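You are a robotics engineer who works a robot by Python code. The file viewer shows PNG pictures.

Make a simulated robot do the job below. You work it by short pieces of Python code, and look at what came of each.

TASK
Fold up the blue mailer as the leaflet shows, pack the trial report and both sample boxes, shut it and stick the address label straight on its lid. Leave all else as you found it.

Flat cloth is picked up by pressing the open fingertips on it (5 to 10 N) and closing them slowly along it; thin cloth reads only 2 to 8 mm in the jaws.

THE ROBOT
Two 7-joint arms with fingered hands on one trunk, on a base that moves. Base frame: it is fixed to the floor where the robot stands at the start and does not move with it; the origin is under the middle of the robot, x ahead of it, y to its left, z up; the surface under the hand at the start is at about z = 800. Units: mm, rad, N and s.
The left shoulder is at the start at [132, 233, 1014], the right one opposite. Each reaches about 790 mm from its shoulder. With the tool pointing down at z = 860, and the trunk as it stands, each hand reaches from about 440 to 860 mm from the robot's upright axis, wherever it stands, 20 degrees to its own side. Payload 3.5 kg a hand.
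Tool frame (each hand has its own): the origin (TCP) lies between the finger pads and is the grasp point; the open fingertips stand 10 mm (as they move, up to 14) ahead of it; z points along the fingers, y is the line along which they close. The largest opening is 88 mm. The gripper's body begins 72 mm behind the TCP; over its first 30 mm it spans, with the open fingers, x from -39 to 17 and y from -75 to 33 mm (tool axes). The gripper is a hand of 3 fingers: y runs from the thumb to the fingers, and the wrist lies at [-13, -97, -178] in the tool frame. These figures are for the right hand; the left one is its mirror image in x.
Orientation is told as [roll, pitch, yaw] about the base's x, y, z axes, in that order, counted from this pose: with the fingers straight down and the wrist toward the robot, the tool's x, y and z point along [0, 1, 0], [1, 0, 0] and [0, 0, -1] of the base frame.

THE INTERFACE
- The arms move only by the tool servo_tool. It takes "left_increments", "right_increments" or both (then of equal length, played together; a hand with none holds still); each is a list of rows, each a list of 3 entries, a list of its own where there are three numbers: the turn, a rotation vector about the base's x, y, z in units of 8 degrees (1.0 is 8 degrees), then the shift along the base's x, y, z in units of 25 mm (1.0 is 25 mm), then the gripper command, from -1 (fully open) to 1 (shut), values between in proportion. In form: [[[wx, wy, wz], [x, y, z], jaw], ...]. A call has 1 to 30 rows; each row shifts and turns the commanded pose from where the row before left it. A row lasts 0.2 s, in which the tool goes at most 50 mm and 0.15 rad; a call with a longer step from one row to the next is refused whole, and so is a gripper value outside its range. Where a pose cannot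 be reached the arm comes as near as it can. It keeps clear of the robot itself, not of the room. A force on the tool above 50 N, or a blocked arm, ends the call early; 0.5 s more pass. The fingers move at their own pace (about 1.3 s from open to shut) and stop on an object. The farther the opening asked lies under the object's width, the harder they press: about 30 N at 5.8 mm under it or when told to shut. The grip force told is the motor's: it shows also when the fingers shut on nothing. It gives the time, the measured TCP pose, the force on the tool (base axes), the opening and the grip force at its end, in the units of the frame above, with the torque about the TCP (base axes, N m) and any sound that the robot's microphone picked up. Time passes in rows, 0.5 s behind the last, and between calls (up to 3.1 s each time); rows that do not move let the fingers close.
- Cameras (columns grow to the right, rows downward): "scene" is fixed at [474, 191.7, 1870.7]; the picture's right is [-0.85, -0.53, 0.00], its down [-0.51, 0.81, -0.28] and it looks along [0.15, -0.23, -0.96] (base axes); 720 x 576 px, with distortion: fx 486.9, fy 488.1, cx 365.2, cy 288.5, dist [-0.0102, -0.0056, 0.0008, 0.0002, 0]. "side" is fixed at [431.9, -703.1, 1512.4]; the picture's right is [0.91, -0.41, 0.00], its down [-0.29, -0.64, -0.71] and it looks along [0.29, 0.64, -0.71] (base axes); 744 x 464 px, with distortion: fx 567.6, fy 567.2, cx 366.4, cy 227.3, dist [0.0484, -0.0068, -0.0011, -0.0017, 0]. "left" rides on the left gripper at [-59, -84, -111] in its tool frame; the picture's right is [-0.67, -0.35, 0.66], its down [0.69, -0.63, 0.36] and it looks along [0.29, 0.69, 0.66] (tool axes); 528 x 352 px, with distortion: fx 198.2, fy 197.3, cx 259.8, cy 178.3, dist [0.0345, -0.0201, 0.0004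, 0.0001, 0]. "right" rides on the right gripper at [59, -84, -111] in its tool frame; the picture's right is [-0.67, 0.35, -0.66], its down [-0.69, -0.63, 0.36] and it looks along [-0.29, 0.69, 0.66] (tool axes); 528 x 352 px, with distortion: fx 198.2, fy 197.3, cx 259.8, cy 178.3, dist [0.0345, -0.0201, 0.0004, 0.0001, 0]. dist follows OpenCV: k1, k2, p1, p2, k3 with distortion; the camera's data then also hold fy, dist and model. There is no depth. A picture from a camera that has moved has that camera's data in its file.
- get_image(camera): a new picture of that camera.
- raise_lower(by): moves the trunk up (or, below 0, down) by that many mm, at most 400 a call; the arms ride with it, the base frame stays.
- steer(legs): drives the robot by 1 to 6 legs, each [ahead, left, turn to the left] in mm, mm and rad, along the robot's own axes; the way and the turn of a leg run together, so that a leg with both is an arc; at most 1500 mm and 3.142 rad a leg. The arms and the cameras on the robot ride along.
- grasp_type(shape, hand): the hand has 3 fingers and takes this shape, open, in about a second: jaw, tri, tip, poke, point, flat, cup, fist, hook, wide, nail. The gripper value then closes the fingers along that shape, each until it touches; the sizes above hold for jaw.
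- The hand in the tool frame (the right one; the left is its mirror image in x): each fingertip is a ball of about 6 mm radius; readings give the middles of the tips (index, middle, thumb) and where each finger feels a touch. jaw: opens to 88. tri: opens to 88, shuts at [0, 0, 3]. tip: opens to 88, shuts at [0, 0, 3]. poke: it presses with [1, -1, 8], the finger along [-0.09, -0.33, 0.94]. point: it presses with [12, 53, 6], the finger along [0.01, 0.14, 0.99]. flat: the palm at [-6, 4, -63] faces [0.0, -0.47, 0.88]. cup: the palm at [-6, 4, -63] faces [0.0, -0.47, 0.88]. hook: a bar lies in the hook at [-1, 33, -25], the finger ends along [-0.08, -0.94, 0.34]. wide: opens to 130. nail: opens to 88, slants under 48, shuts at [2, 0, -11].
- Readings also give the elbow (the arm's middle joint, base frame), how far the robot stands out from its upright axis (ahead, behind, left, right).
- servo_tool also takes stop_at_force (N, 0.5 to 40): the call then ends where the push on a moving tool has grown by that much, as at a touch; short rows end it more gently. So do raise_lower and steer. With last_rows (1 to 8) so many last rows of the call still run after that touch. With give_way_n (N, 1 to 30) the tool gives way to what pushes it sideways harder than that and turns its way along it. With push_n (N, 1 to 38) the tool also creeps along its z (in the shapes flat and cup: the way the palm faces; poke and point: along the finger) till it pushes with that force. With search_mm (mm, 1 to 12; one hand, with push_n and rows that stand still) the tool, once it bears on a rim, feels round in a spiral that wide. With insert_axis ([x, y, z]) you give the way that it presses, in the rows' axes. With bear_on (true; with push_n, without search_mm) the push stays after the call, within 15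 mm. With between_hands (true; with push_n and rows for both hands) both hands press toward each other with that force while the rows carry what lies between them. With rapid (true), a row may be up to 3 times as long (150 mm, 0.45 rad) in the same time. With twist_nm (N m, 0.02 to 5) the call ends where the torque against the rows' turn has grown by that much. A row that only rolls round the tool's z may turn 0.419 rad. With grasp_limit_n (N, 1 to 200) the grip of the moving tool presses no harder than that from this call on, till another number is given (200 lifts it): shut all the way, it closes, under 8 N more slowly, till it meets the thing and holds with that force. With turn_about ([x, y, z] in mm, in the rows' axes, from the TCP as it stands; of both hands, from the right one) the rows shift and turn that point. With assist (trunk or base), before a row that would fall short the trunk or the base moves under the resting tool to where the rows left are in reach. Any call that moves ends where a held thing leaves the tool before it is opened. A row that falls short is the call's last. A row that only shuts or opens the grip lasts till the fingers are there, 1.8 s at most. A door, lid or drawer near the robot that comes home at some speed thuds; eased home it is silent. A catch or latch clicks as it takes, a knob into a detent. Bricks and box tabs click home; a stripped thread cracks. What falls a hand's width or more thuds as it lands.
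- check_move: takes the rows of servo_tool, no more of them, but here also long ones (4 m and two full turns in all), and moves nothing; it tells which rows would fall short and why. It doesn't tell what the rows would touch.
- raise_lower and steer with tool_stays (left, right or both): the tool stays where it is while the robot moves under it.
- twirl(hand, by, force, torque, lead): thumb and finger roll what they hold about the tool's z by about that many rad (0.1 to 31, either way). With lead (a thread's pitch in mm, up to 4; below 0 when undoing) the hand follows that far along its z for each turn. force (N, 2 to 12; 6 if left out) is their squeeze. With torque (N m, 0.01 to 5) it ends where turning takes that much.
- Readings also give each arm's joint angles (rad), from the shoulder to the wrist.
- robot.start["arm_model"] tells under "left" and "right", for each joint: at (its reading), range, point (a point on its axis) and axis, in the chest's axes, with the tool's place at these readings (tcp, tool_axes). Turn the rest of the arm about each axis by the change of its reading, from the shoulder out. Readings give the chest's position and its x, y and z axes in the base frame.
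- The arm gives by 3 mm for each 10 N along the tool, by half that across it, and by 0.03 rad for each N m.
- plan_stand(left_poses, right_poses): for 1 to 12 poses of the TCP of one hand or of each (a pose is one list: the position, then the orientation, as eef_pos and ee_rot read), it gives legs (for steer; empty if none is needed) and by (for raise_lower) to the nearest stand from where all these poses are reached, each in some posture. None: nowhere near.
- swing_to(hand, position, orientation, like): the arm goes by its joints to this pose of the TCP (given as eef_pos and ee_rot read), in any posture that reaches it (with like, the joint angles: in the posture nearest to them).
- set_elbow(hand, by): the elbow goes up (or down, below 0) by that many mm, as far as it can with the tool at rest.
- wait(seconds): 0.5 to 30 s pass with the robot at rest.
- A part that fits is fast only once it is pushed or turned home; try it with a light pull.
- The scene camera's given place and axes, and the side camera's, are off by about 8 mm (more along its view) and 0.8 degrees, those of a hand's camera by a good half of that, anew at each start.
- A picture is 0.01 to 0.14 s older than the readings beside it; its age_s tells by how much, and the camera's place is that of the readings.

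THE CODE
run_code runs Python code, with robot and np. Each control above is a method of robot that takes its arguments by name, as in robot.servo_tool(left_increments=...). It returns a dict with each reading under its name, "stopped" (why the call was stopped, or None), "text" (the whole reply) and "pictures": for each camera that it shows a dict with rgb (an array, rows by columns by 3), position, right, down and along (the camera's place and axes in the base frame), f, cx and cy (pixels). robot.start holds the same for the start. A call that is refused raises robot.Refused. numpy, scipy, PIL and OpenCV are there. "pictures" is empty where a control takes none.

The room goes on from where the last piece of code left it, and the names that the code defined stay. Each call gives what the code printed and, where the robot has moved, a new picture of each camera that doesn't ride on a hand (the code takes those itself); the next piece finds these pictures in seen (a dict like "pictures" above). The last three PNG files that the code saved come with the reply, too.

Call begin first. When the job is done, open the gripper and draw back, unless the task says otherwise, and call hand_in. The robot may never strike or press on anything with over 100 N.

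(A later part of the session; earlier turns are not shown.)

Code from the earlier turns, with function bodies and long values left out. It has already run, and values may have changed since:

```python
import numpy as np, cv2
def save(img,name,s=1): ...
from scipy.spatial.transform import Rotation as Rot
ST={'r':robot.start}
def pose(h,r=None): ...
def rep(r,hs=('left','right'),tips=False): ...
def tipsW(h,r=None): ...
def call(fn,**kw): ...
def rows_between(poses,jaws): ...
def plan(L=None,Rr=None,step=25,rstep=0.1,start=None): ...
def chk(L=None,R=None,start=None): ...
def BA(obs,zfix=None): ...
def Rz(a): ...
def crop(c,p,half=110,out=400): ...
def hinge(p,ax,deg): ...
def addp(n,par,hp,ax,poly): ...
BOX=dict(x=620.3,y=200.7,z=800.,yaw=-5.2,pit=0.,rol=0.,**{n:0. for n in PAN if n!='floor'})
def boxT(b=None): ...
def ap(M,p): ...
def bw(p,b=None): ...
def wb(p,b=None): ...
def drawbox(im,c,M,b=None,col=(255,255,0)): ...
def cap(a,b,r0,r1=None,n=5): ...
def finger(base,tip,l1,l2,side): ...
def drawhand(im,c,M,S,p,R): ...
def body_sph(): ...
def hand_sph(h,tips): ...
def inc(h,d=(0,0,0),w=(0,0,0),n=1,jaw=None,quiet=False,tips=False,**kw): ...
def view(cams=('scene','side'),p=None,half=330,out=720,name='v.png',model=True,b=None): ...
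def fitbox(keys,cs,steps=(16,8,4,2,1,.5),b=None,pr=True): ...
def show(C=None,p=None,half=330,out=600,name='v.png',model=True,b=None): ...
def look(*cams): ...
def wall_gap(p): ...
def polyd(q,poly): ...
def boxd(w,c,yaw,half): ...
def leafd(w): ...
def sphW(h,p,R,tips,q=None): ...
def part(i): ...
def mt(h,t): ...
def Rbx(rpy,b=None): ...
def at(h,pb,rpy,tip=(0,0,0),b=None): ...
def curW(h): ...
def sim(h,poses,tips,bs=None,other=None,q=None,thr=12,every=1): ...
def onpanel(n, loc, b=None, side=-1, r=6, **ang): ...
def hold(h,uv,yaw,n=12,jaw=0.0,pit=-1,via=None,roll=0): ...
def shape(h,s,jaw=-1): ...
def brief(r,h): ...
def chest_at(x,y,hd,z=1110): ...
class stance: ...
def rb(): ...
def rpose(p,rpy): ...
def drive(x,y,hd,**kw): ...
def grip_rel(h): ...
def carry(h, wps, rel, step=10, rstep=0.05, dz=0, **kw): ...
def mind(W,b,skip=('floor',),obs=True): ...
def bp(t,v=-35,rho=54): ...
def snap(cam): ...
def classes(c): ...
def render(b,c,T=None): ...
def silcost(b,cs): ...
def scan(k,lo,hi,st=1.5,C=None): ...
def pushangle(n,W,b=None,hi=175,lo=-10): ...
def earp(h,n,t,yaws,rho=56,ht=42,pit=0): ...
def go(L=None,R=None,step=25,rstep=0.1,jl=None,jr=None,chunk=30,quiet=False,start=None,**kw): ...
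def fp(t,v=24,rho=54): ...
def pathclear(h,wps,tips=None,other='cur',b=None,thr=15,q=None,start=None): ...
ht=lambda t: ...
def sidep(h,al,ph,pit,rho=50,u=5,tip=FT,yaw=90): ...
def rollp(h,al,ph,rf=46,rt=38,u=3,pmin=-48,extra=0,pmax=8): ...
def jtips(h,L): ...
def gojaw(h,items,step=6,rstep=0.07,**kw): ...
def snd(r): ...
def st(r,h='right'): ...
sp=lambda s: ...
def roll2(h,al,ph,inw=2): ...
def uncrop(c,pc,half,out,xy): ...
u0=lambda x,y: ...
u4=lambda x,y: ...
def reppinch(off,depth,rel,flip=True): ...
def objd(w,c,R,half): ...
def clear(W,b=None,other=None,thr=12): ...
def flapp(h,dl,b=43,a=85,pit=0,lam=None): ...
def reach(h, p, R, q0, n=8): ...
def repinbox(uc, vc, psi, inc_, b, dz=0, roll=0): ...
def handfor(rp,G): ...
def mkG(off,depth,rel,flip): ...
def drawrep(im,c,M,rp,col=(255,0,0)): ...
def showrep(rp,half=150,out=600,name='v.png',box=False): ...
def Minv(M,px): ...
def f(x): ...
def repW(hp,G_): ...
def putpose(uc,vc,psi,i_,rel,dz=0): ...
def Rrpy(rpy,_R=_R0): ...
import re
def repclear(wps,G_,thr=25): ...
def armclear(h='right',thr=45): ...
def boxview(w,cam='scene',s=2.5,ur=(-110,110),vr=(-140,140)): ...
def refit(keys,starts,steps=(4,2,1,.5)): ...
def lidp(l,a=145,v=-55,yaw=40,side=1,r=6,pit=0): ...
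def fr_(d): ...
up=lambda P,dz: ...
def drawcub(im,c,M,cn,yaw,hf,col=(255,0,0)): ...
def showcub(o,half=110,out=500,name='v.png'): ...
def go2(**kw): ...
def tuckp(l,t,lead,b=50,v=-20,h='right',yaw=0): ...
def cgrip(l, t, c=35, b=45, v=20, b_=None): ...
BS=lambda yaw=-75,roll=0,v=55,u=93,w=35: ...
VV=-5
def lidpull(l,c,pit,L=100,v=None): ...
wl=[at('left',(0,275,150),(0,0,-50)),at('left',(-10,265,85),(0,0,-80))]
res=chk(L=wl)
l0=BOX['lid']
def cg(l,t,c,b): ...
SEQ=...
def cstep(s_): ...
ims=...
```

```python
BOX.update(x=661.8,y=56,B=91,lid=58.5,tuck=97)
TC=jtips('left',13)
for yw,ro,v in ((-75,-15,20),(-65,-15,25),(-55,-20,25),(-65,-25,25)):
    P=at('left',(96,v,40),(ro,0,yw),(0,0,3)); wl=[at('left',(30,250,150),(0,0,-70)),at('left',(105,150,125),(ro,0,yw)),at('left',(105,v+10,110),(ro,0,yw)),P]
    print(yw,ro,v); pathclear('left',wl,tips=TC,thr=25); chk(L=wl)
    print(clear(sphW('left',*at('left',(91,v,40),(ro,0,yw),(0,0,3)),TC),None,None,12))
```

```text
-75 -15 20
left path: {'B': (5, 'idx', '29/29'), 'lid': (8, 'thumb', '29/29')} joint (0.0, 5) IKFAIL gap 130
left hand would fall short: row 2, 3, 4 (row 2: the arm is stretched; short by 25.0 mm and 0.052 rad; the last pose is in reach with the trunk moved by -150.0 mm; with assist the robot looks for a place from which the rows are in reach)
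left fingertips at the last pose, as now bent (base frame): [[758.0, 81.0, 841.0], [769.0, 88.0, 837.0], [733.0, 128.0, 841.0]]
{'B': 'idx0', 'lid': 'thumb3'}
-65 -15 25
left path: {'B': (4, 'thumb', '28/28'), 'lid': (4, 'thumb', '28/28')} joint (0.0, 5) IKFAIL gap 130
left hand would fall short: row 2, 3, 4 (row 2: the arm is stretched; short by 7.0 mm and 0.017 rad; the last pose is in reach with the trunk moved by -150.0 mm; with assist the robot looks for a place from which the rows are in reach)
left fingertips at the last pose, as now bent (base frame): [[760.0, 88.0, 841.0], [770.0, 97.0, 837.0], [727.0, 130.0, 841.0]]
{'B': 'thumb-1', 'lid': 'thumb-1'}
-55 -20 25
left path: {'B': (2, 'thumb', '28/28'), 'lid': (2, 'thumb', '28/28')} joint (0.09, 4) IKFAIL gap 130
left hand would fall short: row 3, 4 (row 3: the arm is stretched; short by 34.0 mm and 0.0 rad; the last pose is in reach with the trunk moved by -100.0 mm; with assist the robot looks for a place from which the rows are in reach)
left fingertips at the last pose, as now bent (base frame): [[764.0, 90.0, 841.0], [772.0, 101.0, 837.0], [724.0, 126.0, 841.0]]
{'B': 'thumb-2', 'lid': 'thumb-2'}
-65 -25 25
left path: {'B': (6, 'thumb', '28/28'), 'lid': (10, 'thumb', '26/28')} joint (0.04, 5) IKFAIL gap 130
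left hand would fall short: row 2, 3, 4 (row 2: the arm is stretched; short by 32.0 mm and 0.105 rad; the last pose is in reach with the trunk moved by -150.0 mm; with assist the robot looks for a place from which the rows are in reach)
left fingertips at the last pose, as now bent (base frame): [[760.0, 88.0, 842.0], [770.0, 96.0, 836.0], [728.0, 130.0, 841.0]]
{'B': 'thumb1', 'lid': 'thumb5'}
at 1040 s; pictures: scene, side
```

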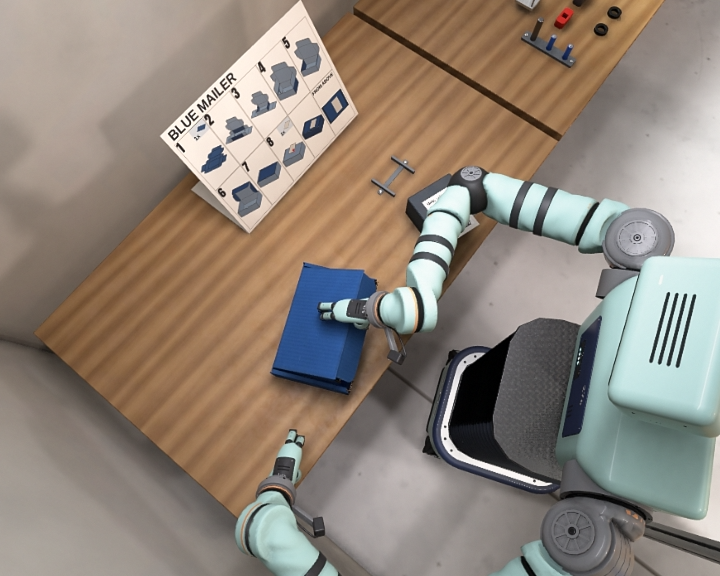

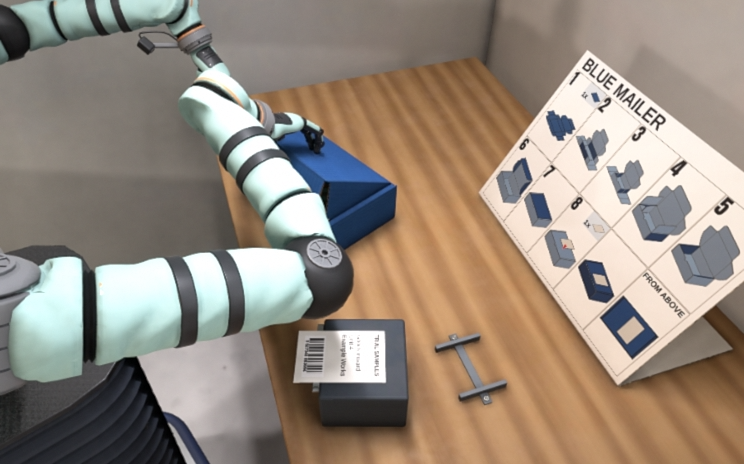

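```python
for yw,ro,pit,L,v,w in ((-90,0,0,13,30,35),(-85,-5,-15,13,30,35),(-90,0,0,100,70,35),(-85,0,-20,13,35,30),(-80,-5,-25,13,40,30),(-80,0,15,13,30,35),(-70,-10,0,13,40,25)):
    T_=jtips('left',L); f_=lambda u,v_=v,w_=w: at('left',(u,v_,w_),(ro,pit,yw),(0,0,3))
    u=110
    while u>85 and not any(int(re.search(r'-?\d+',x).group())<=0 for k,x in clear(sphW('left',*f_(u),T_),None,None,5).items() if k!='table'): u-=1
    wl=[at('left',(40,260,70),(0,0,-80)),f_(u+8,215),f_(u+6)]
    print((yw,ro,pit,L,v,w),'touch u',u,clear(sphW('left',*f_(u),T_),None,curW('right'),8),end=' '); 
    path=plan(wl,None,1e4,10); print(robot.check_move(left_increments=rows_between(path['left'],[1]*3))['text'].split('\n')[0][:150])
```

```text
(-90, 0, 0, 13, 30, 35) touch u 96 {'B': 'idx0', 'lid': 'idx1'} left hand would fall short: row 2, 3 (row 2: the arm is stretched; short by 16.0 mm and 0.035 rad; the last pose is in reach with the trunk moved by -
(-85, -5, -15, 13, 30, 35) touch u 93 {'B': 'thumb0', 'lid': 'thumb0'} left hand would fall short: row 2, 3 (row 2: the arm is stretched; short by 25.0 mm and 0.087 rad; the last pose is in reach with the trunk moved by -
(-90, 0, 0, 100, 70, 35) touch u 95 {'B': 'idx-0', 'lid': 'idx-0', 'eBl': 'thumb3', 'Sl': 'thumb3', 'Pl': 'thumb4', 'Il': 'thumb4', 'Dl': 'thumb5'} left hand would fall short: row 2, 3 (row 2: the arm is stretched; short by 15.0 mm and 0.035 rad; the last pose is in reach with the trunk moved by -
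(-85, 0, -20, 13, 35, 30) touch u 99 {'B': 'thumb0', 'lid': 'thumb0'} left hand would fall short: row 2, 3 (row 2: the arm is stretched; short by 24.0 mm and 0.087 rad; the last pose is in reach with the trunk moved by -
(-80, -5, -25, 13, 40, 30) touch u 100 {'B': 'thumb0', 'lid': 'thumb0'} left hand would fall short: row 2, 3 (row 2: the arm is stretched; short by 30.0 mm and 0.14 rad; the last pose is in reach with the trunk moved by -1
(-80, 0, 15, 13, 30, 35) touch u 94 {'B': 'thumb0', 'lid': 'thumb0'} left hand would fall short: row 3 (row 3: the arm is stretched; short by 151.0 mm and 0.0 rad; the last pose is in reach with the trunk moved by -150.
(-70, -10, 0, 13, 40, 25) touch u 94 {'B': 'thumb0', 'lid': 'thumb0'} left hand would fall short: row 2, 3 (row 2: the arm is stretched; short by 14.0 mm and 0.035 rad; the last pose is in reach with the trunk moved by -
at 1040 s; pictures: scene, side
```

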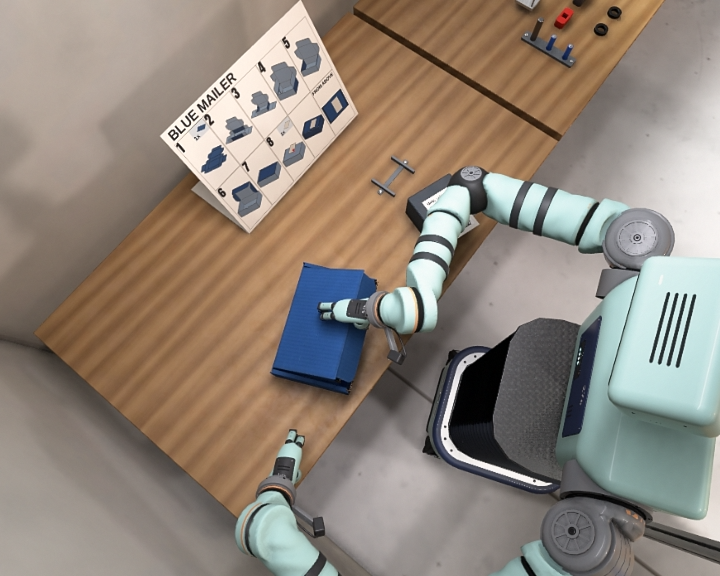

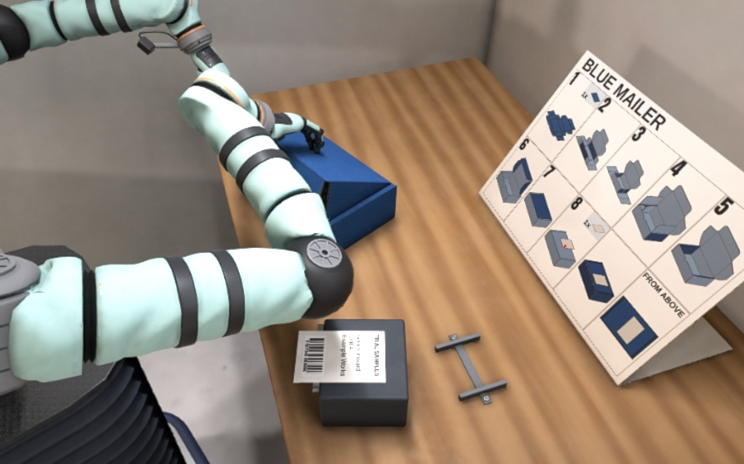

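```python
p_before=pose('right')[0]
r=call('raise_lower',by=-60,tool_stays='both'); rep(r); print(pose('right')[0]-p_before,armclear(thr=60))
if not r['stopped'] and r['right_elbow'][2]>1020:
    r=call('raise_lower',by=-60,tool_stays='both'); rep(r); print(pose('right')[0]-p_before,armclear(thr=60),r['chest position'])
look('scene','side','right','left'); refit(['x','y','lid','tuck',('B','-lid')],[{}]); show(half=230,p=bw([30,0,110]))
for yw,ro,pit,L,v,w in ((-90,0,0,13,20,35),(-80,-10,0,13,20,35),(-75,-15,0,13,20,35)):
    T_=jtips('left',L); f_=lambda u,v_=v,w_=w: at('left',(u,v_,w_),(ro,pit,yw),(0,0,3))
    u=110
    while u>85 and not any(int(re.search(r'-?\d+',x).group())<=0 for k,x in clear(sphW('left',*f_(u),T_),None,None,5).items() if k!='table'): u-=1
    wl=[at('left',(40,240,70),(0,0,-80)),f_(u+10,170),f_(u+6)]
    print((yw,ro,pit,L,v,w),'touch u',u,clear(sphW('left',*f_(u),T_),None,curW('right'),8),end=' '); 
    path=plan(wl,None,1e4,10); print(robot.check_move(left_increments=rows_between(path['left'],[1]*3))['text'].split('\n')[0][:150]); pathclear('left',wl,tips=T_)
```

```text
L [558.1 300.6 885.1] [  0.2  -0.2 -61.4] F [-0.2 -0.7 -0.4] w 39.5 g 0.0 elb [ 240.  442. 1014.] gap 115
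R [622.   36.9 929. ] [ 0.2 -9.3 18.6] F [-1.9 -1.7  1.6] w 65.1 g 0.1 elb [ 572. -280.  999.] 
  > right_touch: [[5.2, 34.9, 7.0], [-9.3, 36.6, 6.6], [-0.3, -36.0, 4.6]]
[0.5 0.3 0.7] {'F': 'thumb37', 'lid': 'idx-2', 'tuck': 'thumb3', 'disp': 'arm57', 'label': 'arm56'}
-195744 {'x': 662.8, 'y': 56.0, 'lid': 57.5, 'tuck': 94.0, 'B': 92.0}
(-90, 0, 0, 13, 20, 35) touch u 94 {'B': 'idx-0', 'lid': 'idx0'} every row is in reach
left path: {'Sl': (8, 'idx', '13/23'), 'B': (6, 'idx', '21/23'), 'eBl': (10, 'idx', '13/23'), 'Pl': (9, 'idx', '14/23'), 'Il': (9, 'idx', '14/23'), 'lid': (6, 'idx', '21/23'), 'Dl': (11, 'idx', '14/23')} joint (0.49, 5)  gap 110
(-80, -10, 0, 13, 20, 35) touch u 91 {'B': 'idx-0', 'lid': 'thumb3'} every row is in reach
left path: {'B': (6, 'idx', '22/23'), 'eBl': (9, 'idx', '15/23'), 'Sl': (8, 'idx', '15/23'), 'Il': (11, 'thumb', '18/23'), 'Pl': (11, 'thumb', '18/23'), 'lid': (9, 'thumb', '21/23'), 'Dl': (12, 'thumb', '18/23')} joint (0.39, 4)  gap 110
(-75, -15, 0, 13, 20, 35) touch u 90 {'B': 'idx-0', 'lid': 'thumb3'} left hand would fall short: row 3 (row 3: the arm is stretched; short by 9.0 mm and 0.0 rad; the last pose is in reach with the trunk moved by -100.0 
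left path: {'B': (6, 'idx', '21/23'), 'eBl': (9, 'idx', '15/23'), 'Sl': (8, 'idx', '15/23'), 'Il': (12, 'thumb', '17/23'), 'Pl': (12, 'thumb', '17/23'), 'lid': (9, 'thumb', '22/23'), 'Dl': (13, 'thumb', '18/23')} joint (0.26, 4)  gap 110
at 1042 s; pictures: scene, side, v.png
```

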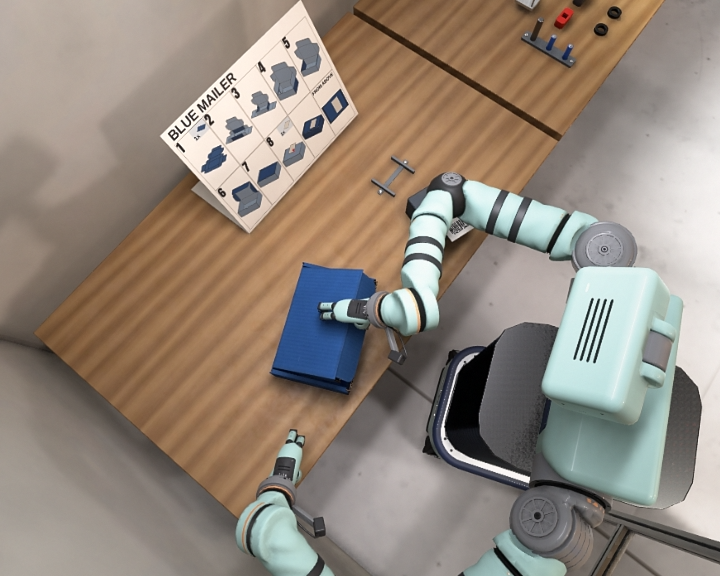

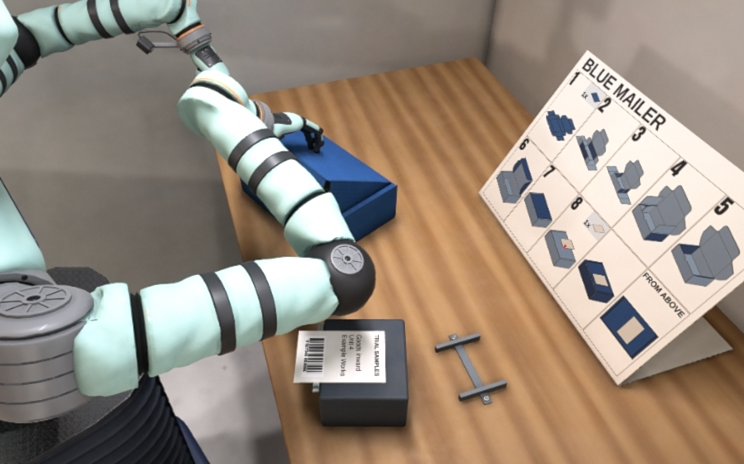

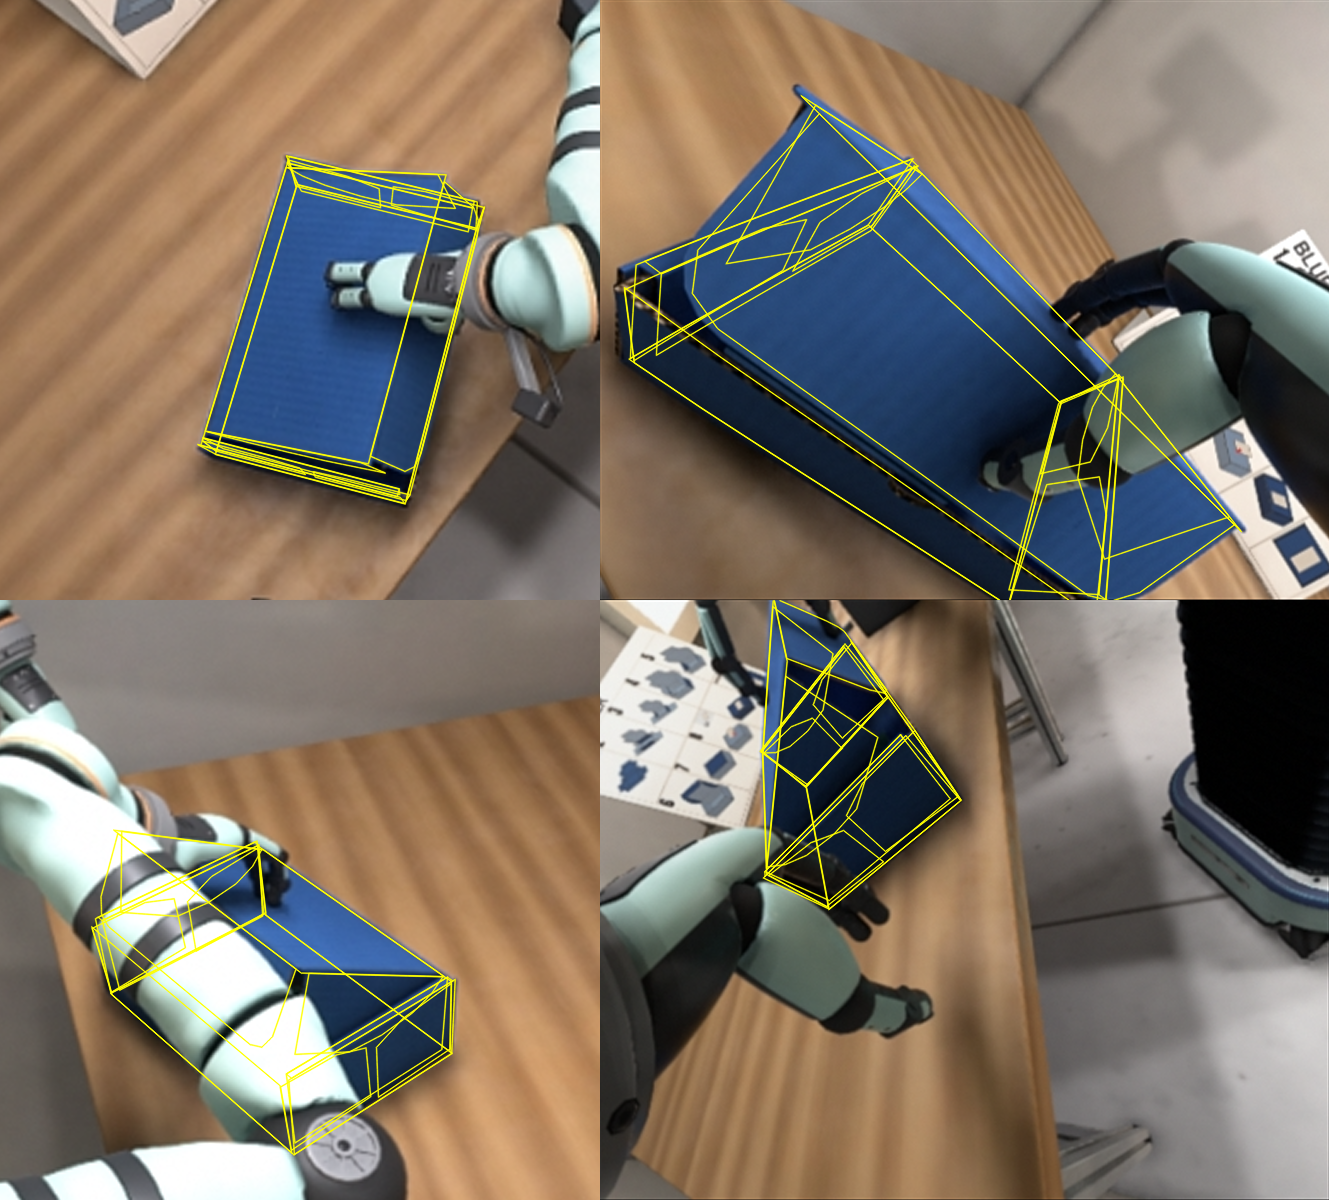

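```python
r=call('set_elbow',hand='right',by=45); rep(r,('right',))
f_=lambda u,v_=18,w_=28: at('left',(u,v_,w_),(-10,0,-81),(0,0,3))
wl=[at('left',(45,240,70),(0,0,-80)),f_(104,175,40),f_(104,110,32),f_(100)]
pathclear('left',wl,tips=TC); res=chk(L=wl)
if 'every row' in res['text']:
    r=go(L=wl,jl=0.95,chunk=4,step=18,grasp_limit_n=8)
    if not r['bad']:
        r=go(L=f_(86),step=2,stop_at_force=1.5); print(np.round([wb(t) for t in tipsW('left')]),brief(r,'left'),brief(r,'right'))
look('scene','side','right'); show(half=230,p=bw([30,0,110]))
```

```text
R [621.8  37.1 928.8] [ 0.1 -9.3 18.6] F [-1.6 -0.9  2.3] w 67.6 g 0.1 elb [ 578. -289. 1031.] 
  > right_touch: [-, -, [0.7, -35.8, 5.4]]
left path: {'Sl': (13, 'idx', '15/24'), 'B': (9, 'idx', '23/24'), 'eBl': (13, 'idx', '16/24'), 'lid': (13, 'thumb', '23/24')} joint (0.16, 4)  gap 110
left hand would fall short: row 4 (row 4: the arm is stretched; short by 23.0 mm and 0.0 rad; the last pose is in reach with the trunk moved by -100.0 mm; with assist the robot looks for a place from which the rows are in reach)
left fingertips at the last pose, as now bent (base frame): [[760.0, 80.0, 829.0], [772.0, 86.0, 826.0], [740.0, 129.0, 829.0]]
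at 1042 s; pictures: scene, side, v.png
```

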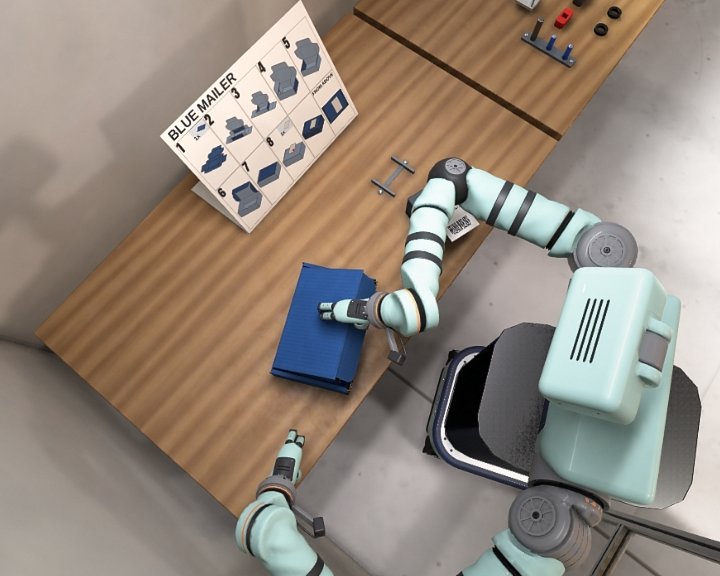

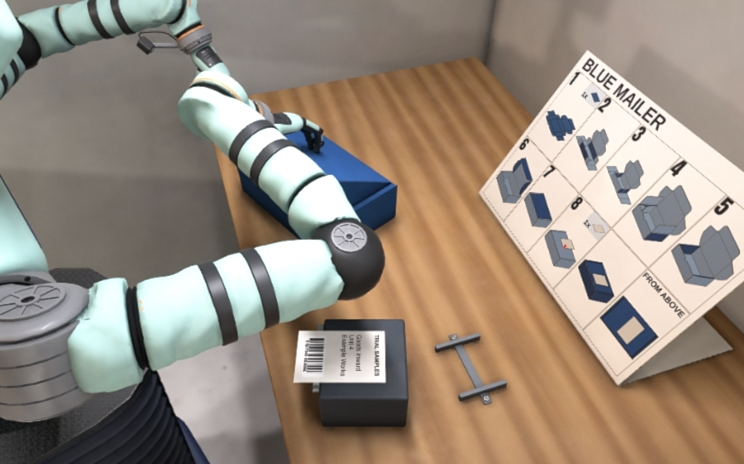

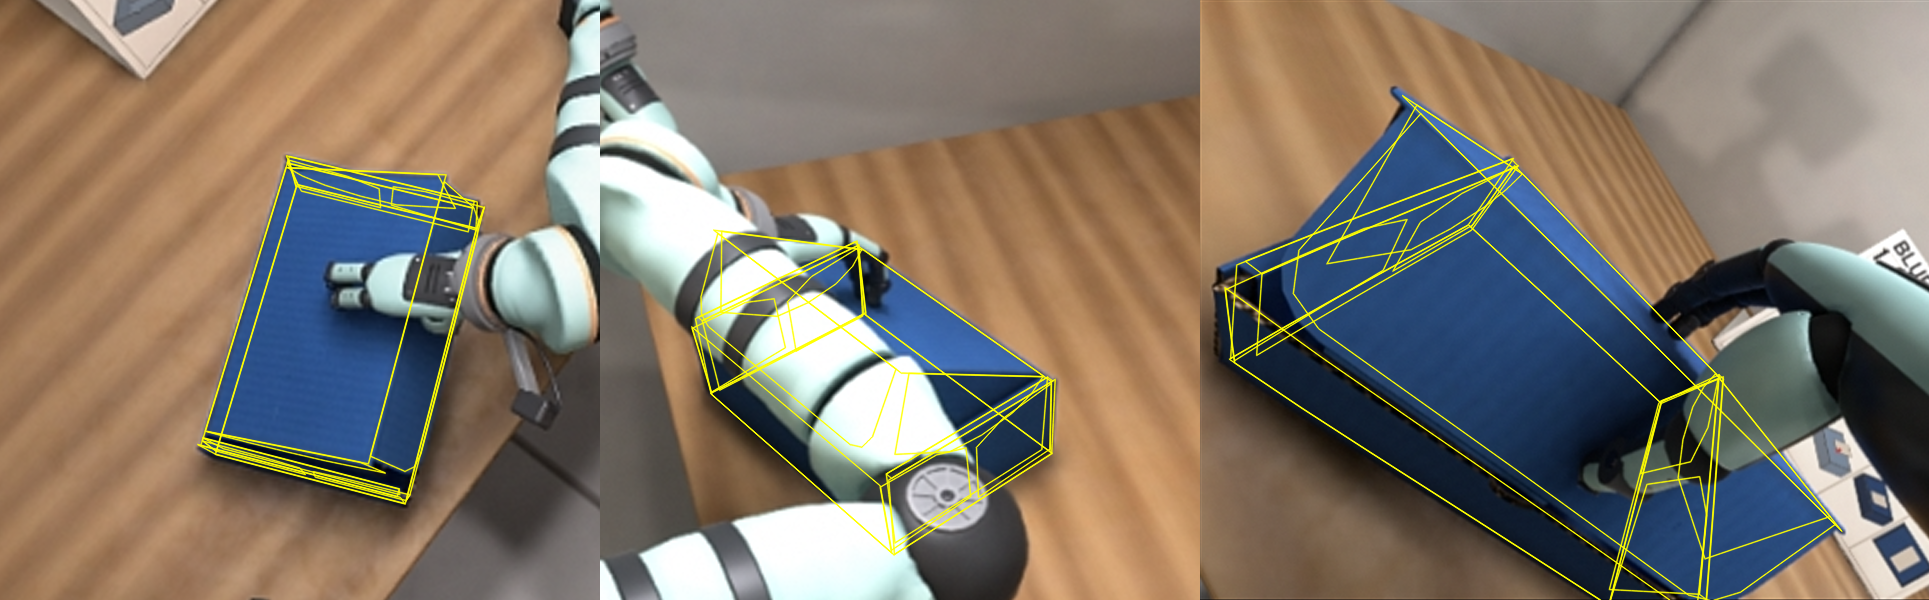

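```python
f_=lambda u,v_=30,w_=40: at('left',(u,v_,w_),(-3,0,-87),(0,0,3))
wl=[at('left',(45,240,70),(0,0,-80)),f_(105,175,45),f_(105,110,42),f_(101)]
pathclear('left',wl,tips=TC); res=chk(L=wl)
if 'every row' in res['text']:
    r=go(L=wl,jl=0.95,chunk=4,step=18,grasp_limit_n=8)
    if not r['bad']:
        r=go(L=f_(87),step=2,stop_at_force=1.5); print(np.round([wb(t) for t in tipsW('left')]),brief(r,'left'),brief(r,'right'))
look('scene','side','right'); show(half=230,p=bw([30,0,110]))
```

```text
left path: {'Sl': (12, 'idx', '14/23'), 'B': (9, 'idx', '23/23'), 'eBl': (13, 'idx', '16/23'), 'Pl': (15, 'idx', '14/23'), 'Il': (15, 'idx', '14/23'), 'lid': (10, 'idx', '23/23')} joint (0.48, 5)  gap 110
every row is in reach
left fingertips at the last pose, as now bent (base frame): [[755.0, 91.0, 840.0], [768.0, 96.0, 839.0], [740.0, 142.0, 841.0]]
L [748.9 117.1 843.4] [ -3.1   0.2 -68.7] F [-0.3 -0.3  0.1] w 1.9 g 0.1 elb [ 445.  235. 1012.] gap 312
  > right_touch: [[4.7, 35.6, 6.7], [-9.2, 35.9, 7.1], [0.5, -35.9, 5.7]]
L [739.4 113.8 841.9] [ -3.3   0.3 -68.6] F [ 2.   0.  -0.5] w 1.9 g 0.1 elb [ 436.  252. 1001.] gap 296
STOPPED: stopped in row 7 (left hand): the force on the tool changed by as much as was asked; the commanded pose now lies on the row's line, as far along as the tool got
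  > left_touch: [[-14.5, 21.9, -30.0], -, -]
  > right_touch: [[5.1, 37.0, 6.9], [-10.0, 36.4, 8.1], [0.0, -36.3, 6.4]]
[[ 86.  23.  39.]
 [100.  24.  37.]
 [ 89.  37.  39.]] F [ 1.9 -0.6 -0.5]  [[-14.5, 21.9, -30.0], -, -] F [-2.4  0.3  2.7]  [[5.1, 37.0, 6.9], [-10.0, 36.4, 8.1], [0.0, -36.3, 6.4]]
at 1052 s; pictures: scene, side, v.png
```

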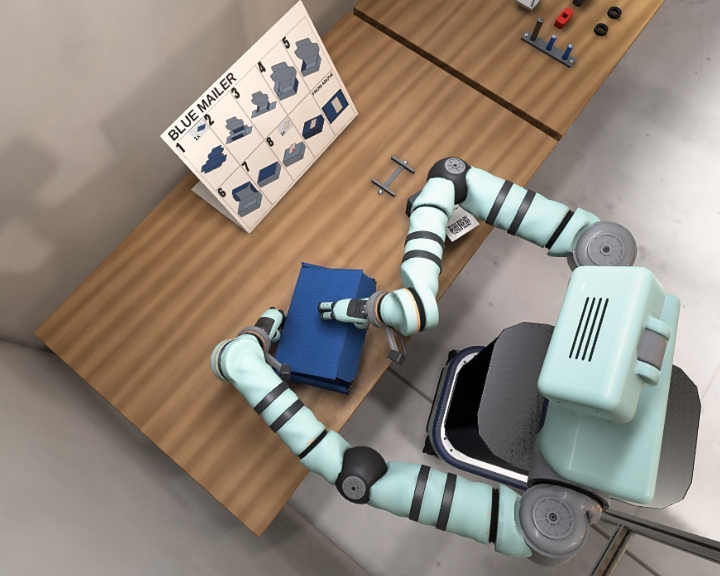

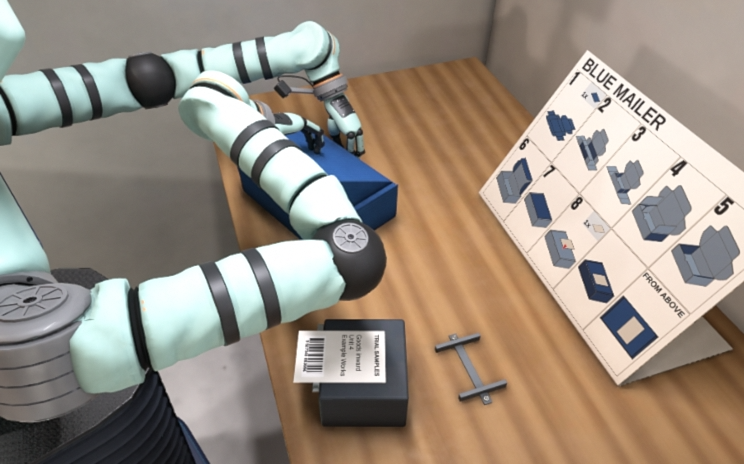

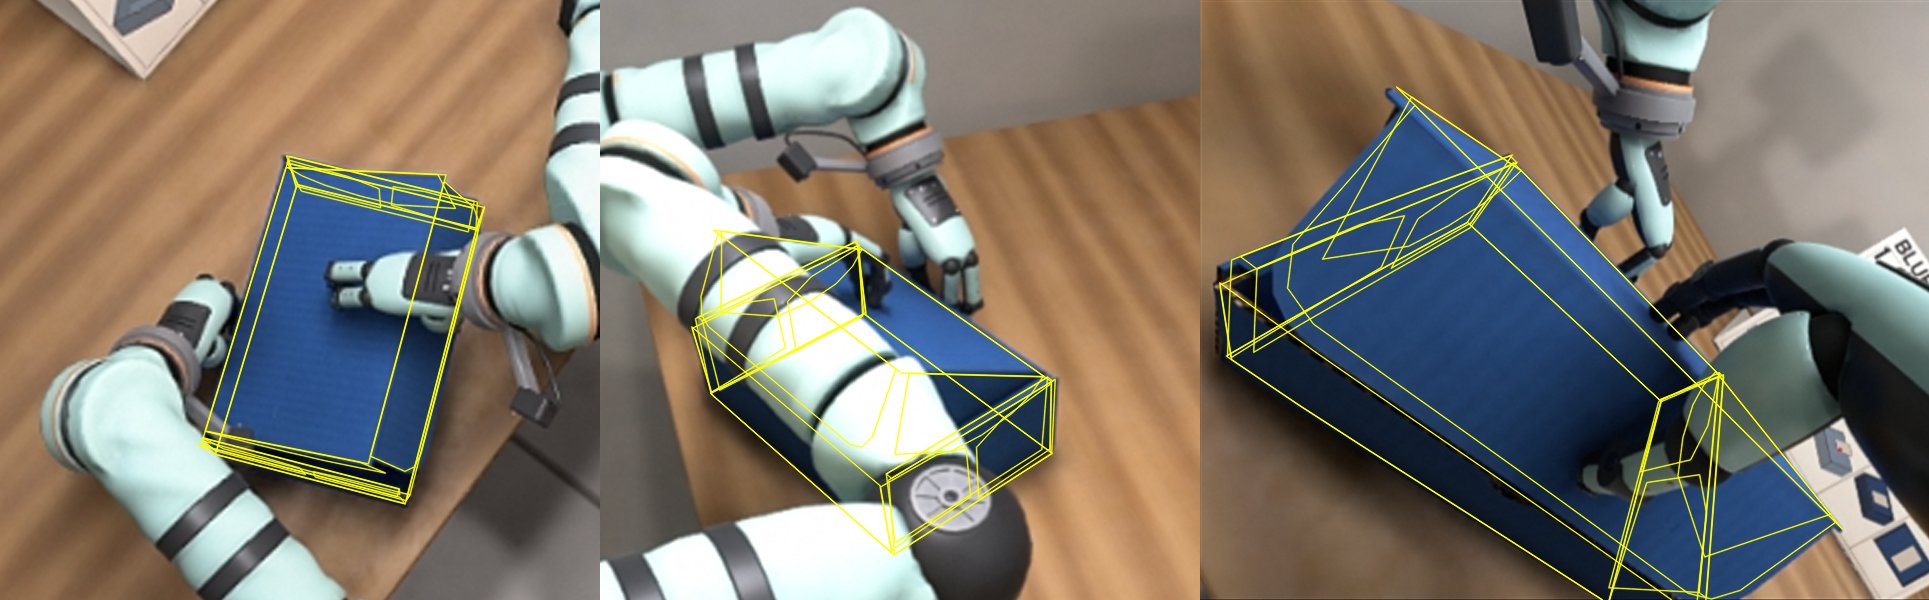

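```python
look('scene','side','right','left'); refit(['x','y','yaw','lid','tuck',('B','-lid')],[{},{'yaw':1.5}]); print('tip',onpanel('tuck',(382.5,0),side=0,r=0).round(1),np.round([wb(t) for t in tipsW('right')]))
uu=Rz(BOX['yaw'])@[1,0,0]
for k in range(2):
    r=inc('right',uu*5+[0,0,0.5],n=3,quiet=True); r=inc('right',n=2,quiet=True); print(brief(r,'right'),brief(r,'left'))
look('scene','side','right','left'); refit(['x','y','yaw','lid','tuck',('B','-lid')],[{},{'tuck':8}]); print('tip',onpanel('tuck',(382.5,0),side=0,r=0).round(1),np.round([wb(t) for t in tipsW('right')])); show(half=230,p=bw([30,0,110]))
ims=[crop(ST['C'][n],bw(p_),h,600)[0] for n,p_,h in (('right',[-80,60,85],70),('scene',[-80,70,90],70),('side',[-80,-90,85],70))]
save(np.hstack(ims),'a.png')
```

```text
-241930 {'x': 663.3, 'y': 57.0, 'yaw': 19.0, 'lid': 58.5, 'tuck': 89.5, 'B': 92.0}
-241930 {'x': 663.3, 'y': 57.0, 'yaw': 19.0, 'lid': 58.5, 'tuck': 89.5, 'B': 92.0}
tip [-93.2   0.   94.3] [[ -5.  -3. 131.]
 [ -5. -19. 133.]
 [-85.  -8. 120.]]
F [-2.8  0.5  1.9]  [-, -, [0.0, -35.3, 4.8]] F [ 2.8 -1.3  0.9]  [[-13.6, 20.5, -30.1], -, -]
F [-2.9  0.2  1.5]  [-, -, [-0.1, -35.5, 4.5]] F [ 2.7 -0.7 -0.2]  [[-13.4, 20.7, -30.7], -, -]
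-239215 {'x': 664.8, 'y': 58.0, 'yaw': 19.1, 'lid': 54.5, 'tuck': 102.0, 'B': 93.0}
-239215 {'x': 664.8, 'y': 58.0, 'yaw': 19.1, 'lid': 54.5, 'tuck': 102.0, 'B': 93.0}
tip [-79.9   0.   96.4] [[  2.  -3. 133.]
 [  2. -18. 133.]
 [-76.  -7. 123.]]
at 1056 s; pictures: scene, side, v.png, a.png
```

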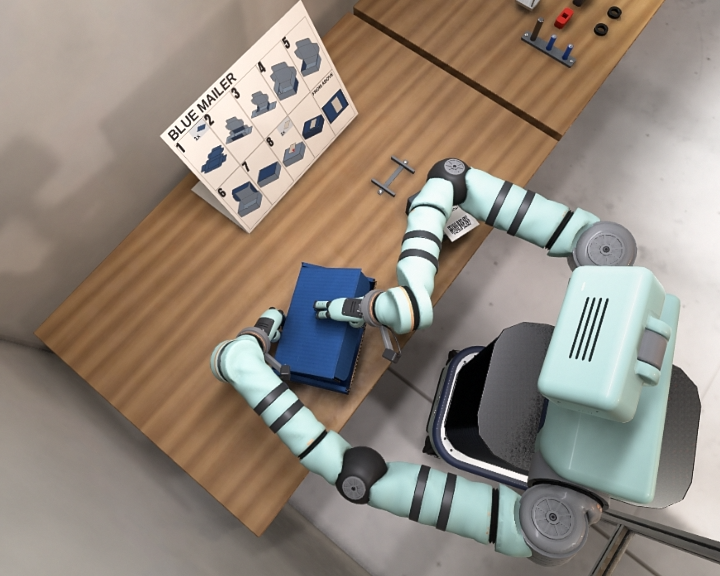

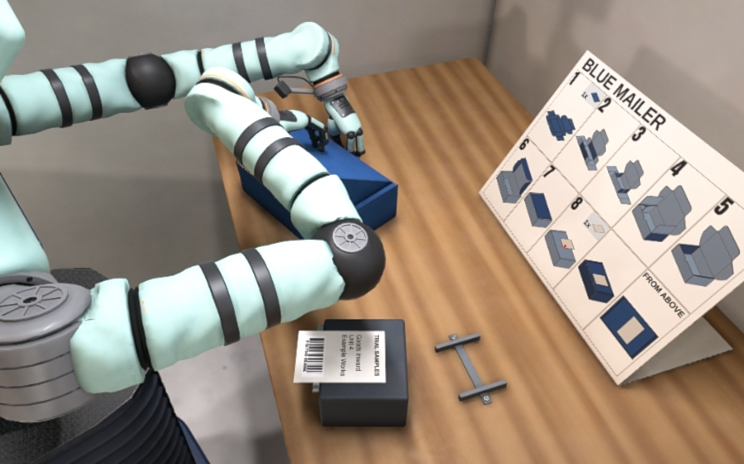

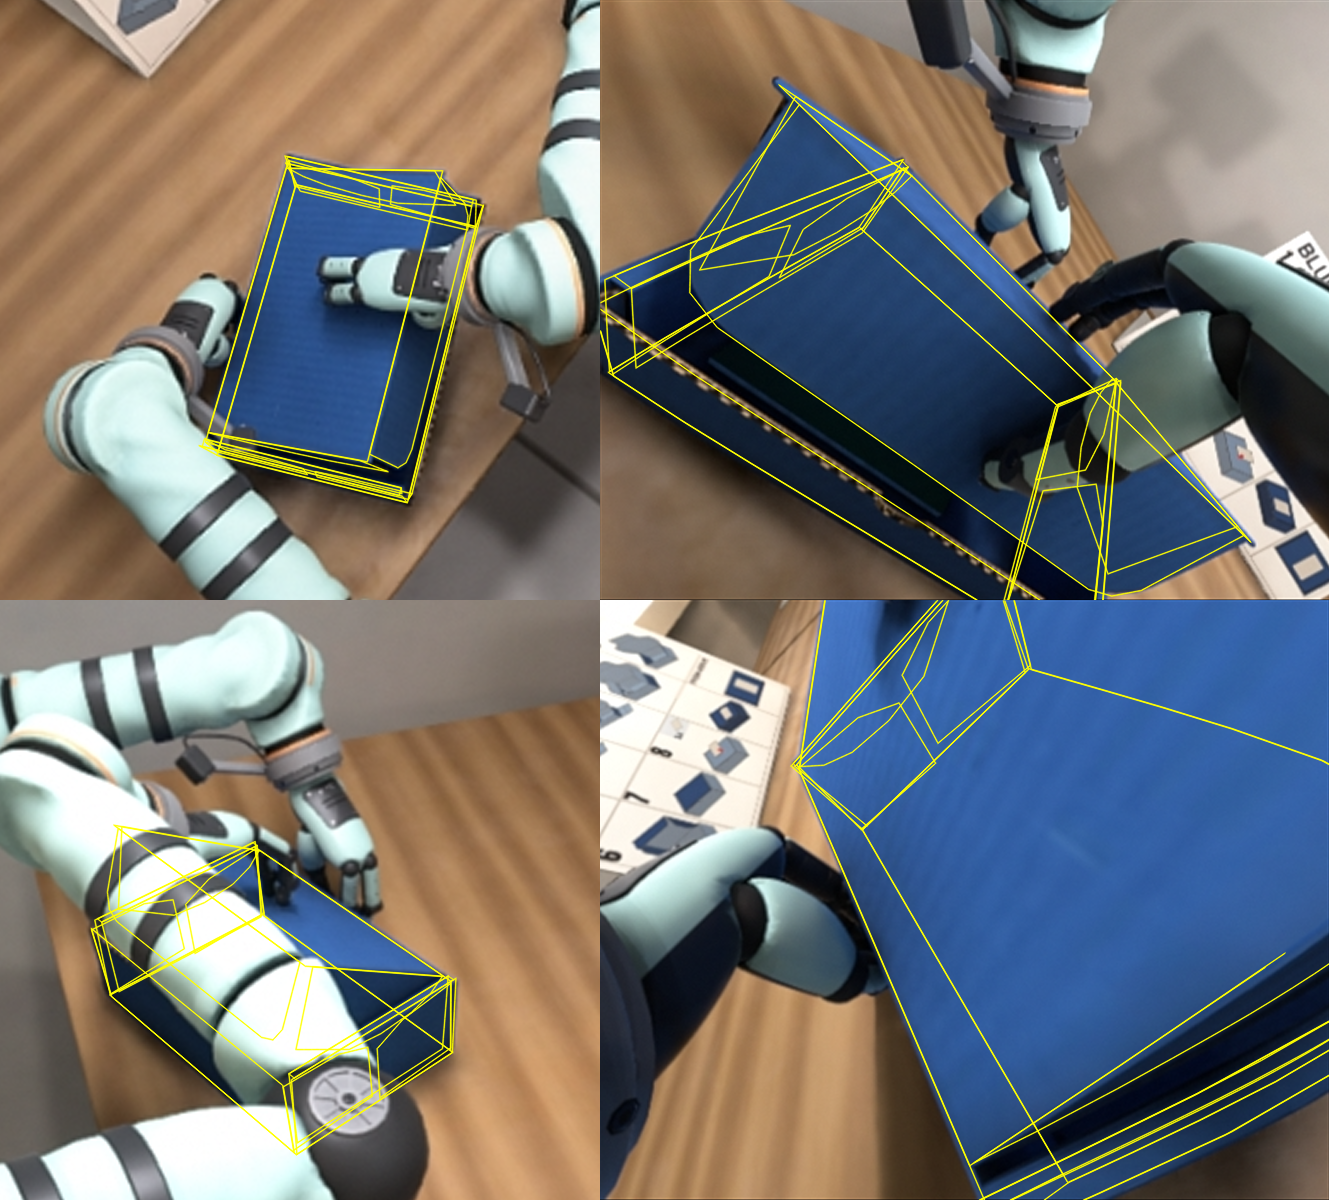

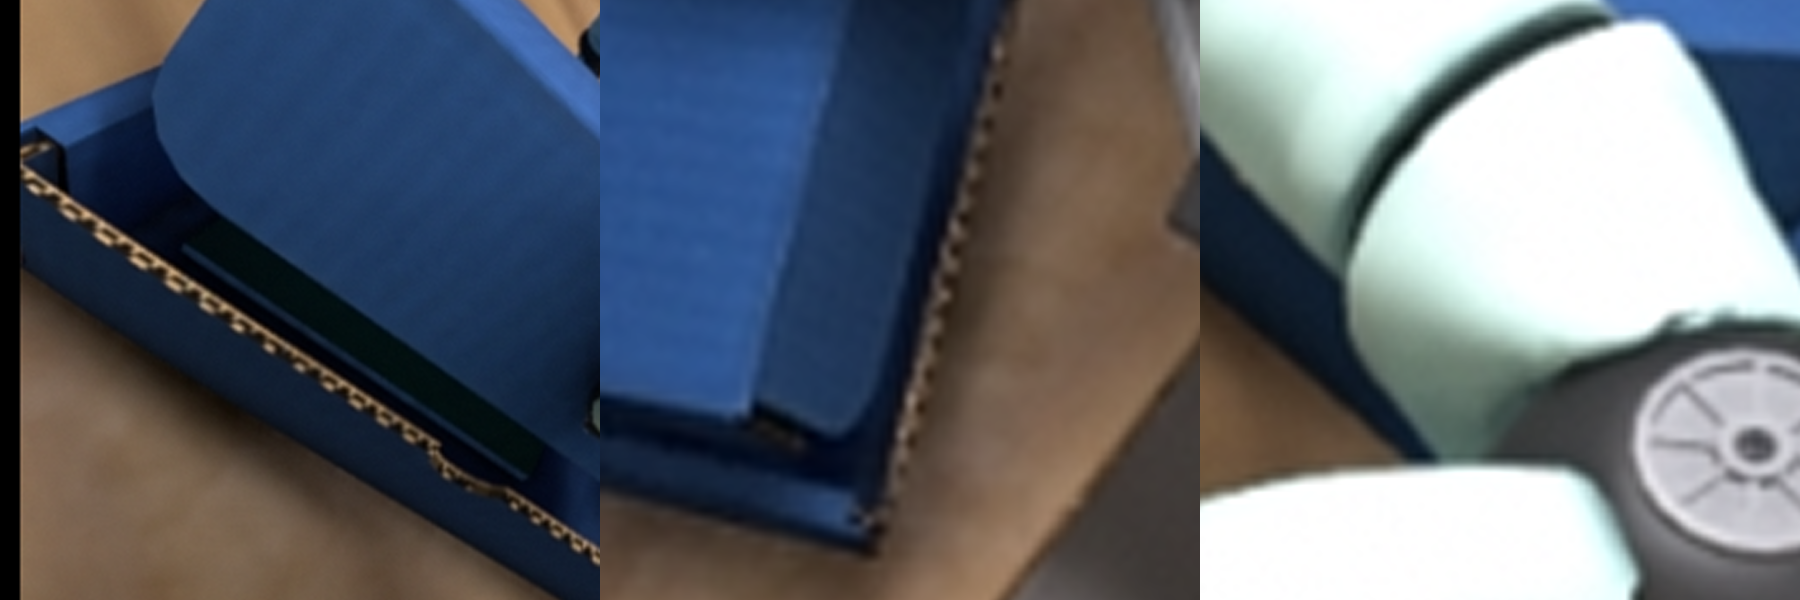

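```python
Hh=bw(onpanel('lid',(156,0),side=0,r=0)); print(wb(Hh).round(1))
axv=Rz(BOX['yaw'])@[0,1,0]
p0_,R0_=pose('right')
def about(P,a): Q=Rot.from_rotvec(-axv*np.radians(a)).as_matrix(); return Hh+Q@(P[0]-Hh),Q@P[1]
print(wb(about((p0_,R0_),13)[0]).round())
for a in (3.5,7,10,13):
    r=go(R=about((p0_,R0_),a),step=3,quiet=True); r=inc('right',n=2,quiet=True); print(a,brief(r,'right'),brief(r,'left'),np.round(r['right_elbow']),wb(tipsW('right')[2]).round(),snd(r))
    if np.linalg.norm(r['right_force'])>8: break
BOX['lid']+=a
look('scene','side','right','left'); refit(['lid','tuck',('B','-lid')],[{}]); print('tip',onpanel('tuck',(382.5,0),side=0,r=0).round(1)); show(half=230,p=bw([30,0,110]))
ims=[crop(ST['C'][n],bw(p_),h,600)[0] for n,p_,h in (('right',[-80,60,85],70),('scene',[-80,70,90],70),('side',[-80,-90,85],70))]
save(np.hstack(ims),'a.png')
```

```text
[77.1  0.  76.4]
[-47.  -7. 104.]
3.5 F [-2.4 -0.1  0.9]  [-, -, [0.3, -36.0, 5.3]] F [2.8 0.1 0. ]  [[-14.0, 22.1, -30.2], -, -] [ 578. -293. 1023.] [-80.  -8. 114.] None
7 F [-2.4  0.3  2.1]  [-, -, [0.0, -36.3, 5.1]] F [2.7 0.8 0.2]  [[-14.8, 22.3, -29.8], -, -] [ 578. -290. 1019.] [-80.  -7. 103.] None
10 F [-1.6  0.1  1.3]  [-, -, [-0.2, -36.1, 5.1]] F [1.5 1.2 0.2]  [[-13.9, 22.2, -30.0], -, -] [ 577. -296. 1008.] [-83.  -8.  97.] None
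13 F [-3.  -0.5  1. ]  [-, -, [0.2, -36.2, 4.7]] F [ 2.7  1.  -0.1]  [[-13.9, 22.1, -29.6], -, -] [ 574. -296. 1002.] [-84.  -7.  85.] None
-237126 {'lid': 67.5, 'tuck': 102.0, 'B': 93.0}
tip [-80.4   0.   60.6]
at 1063 s; pictures: scene, side, v.png, a.png
```

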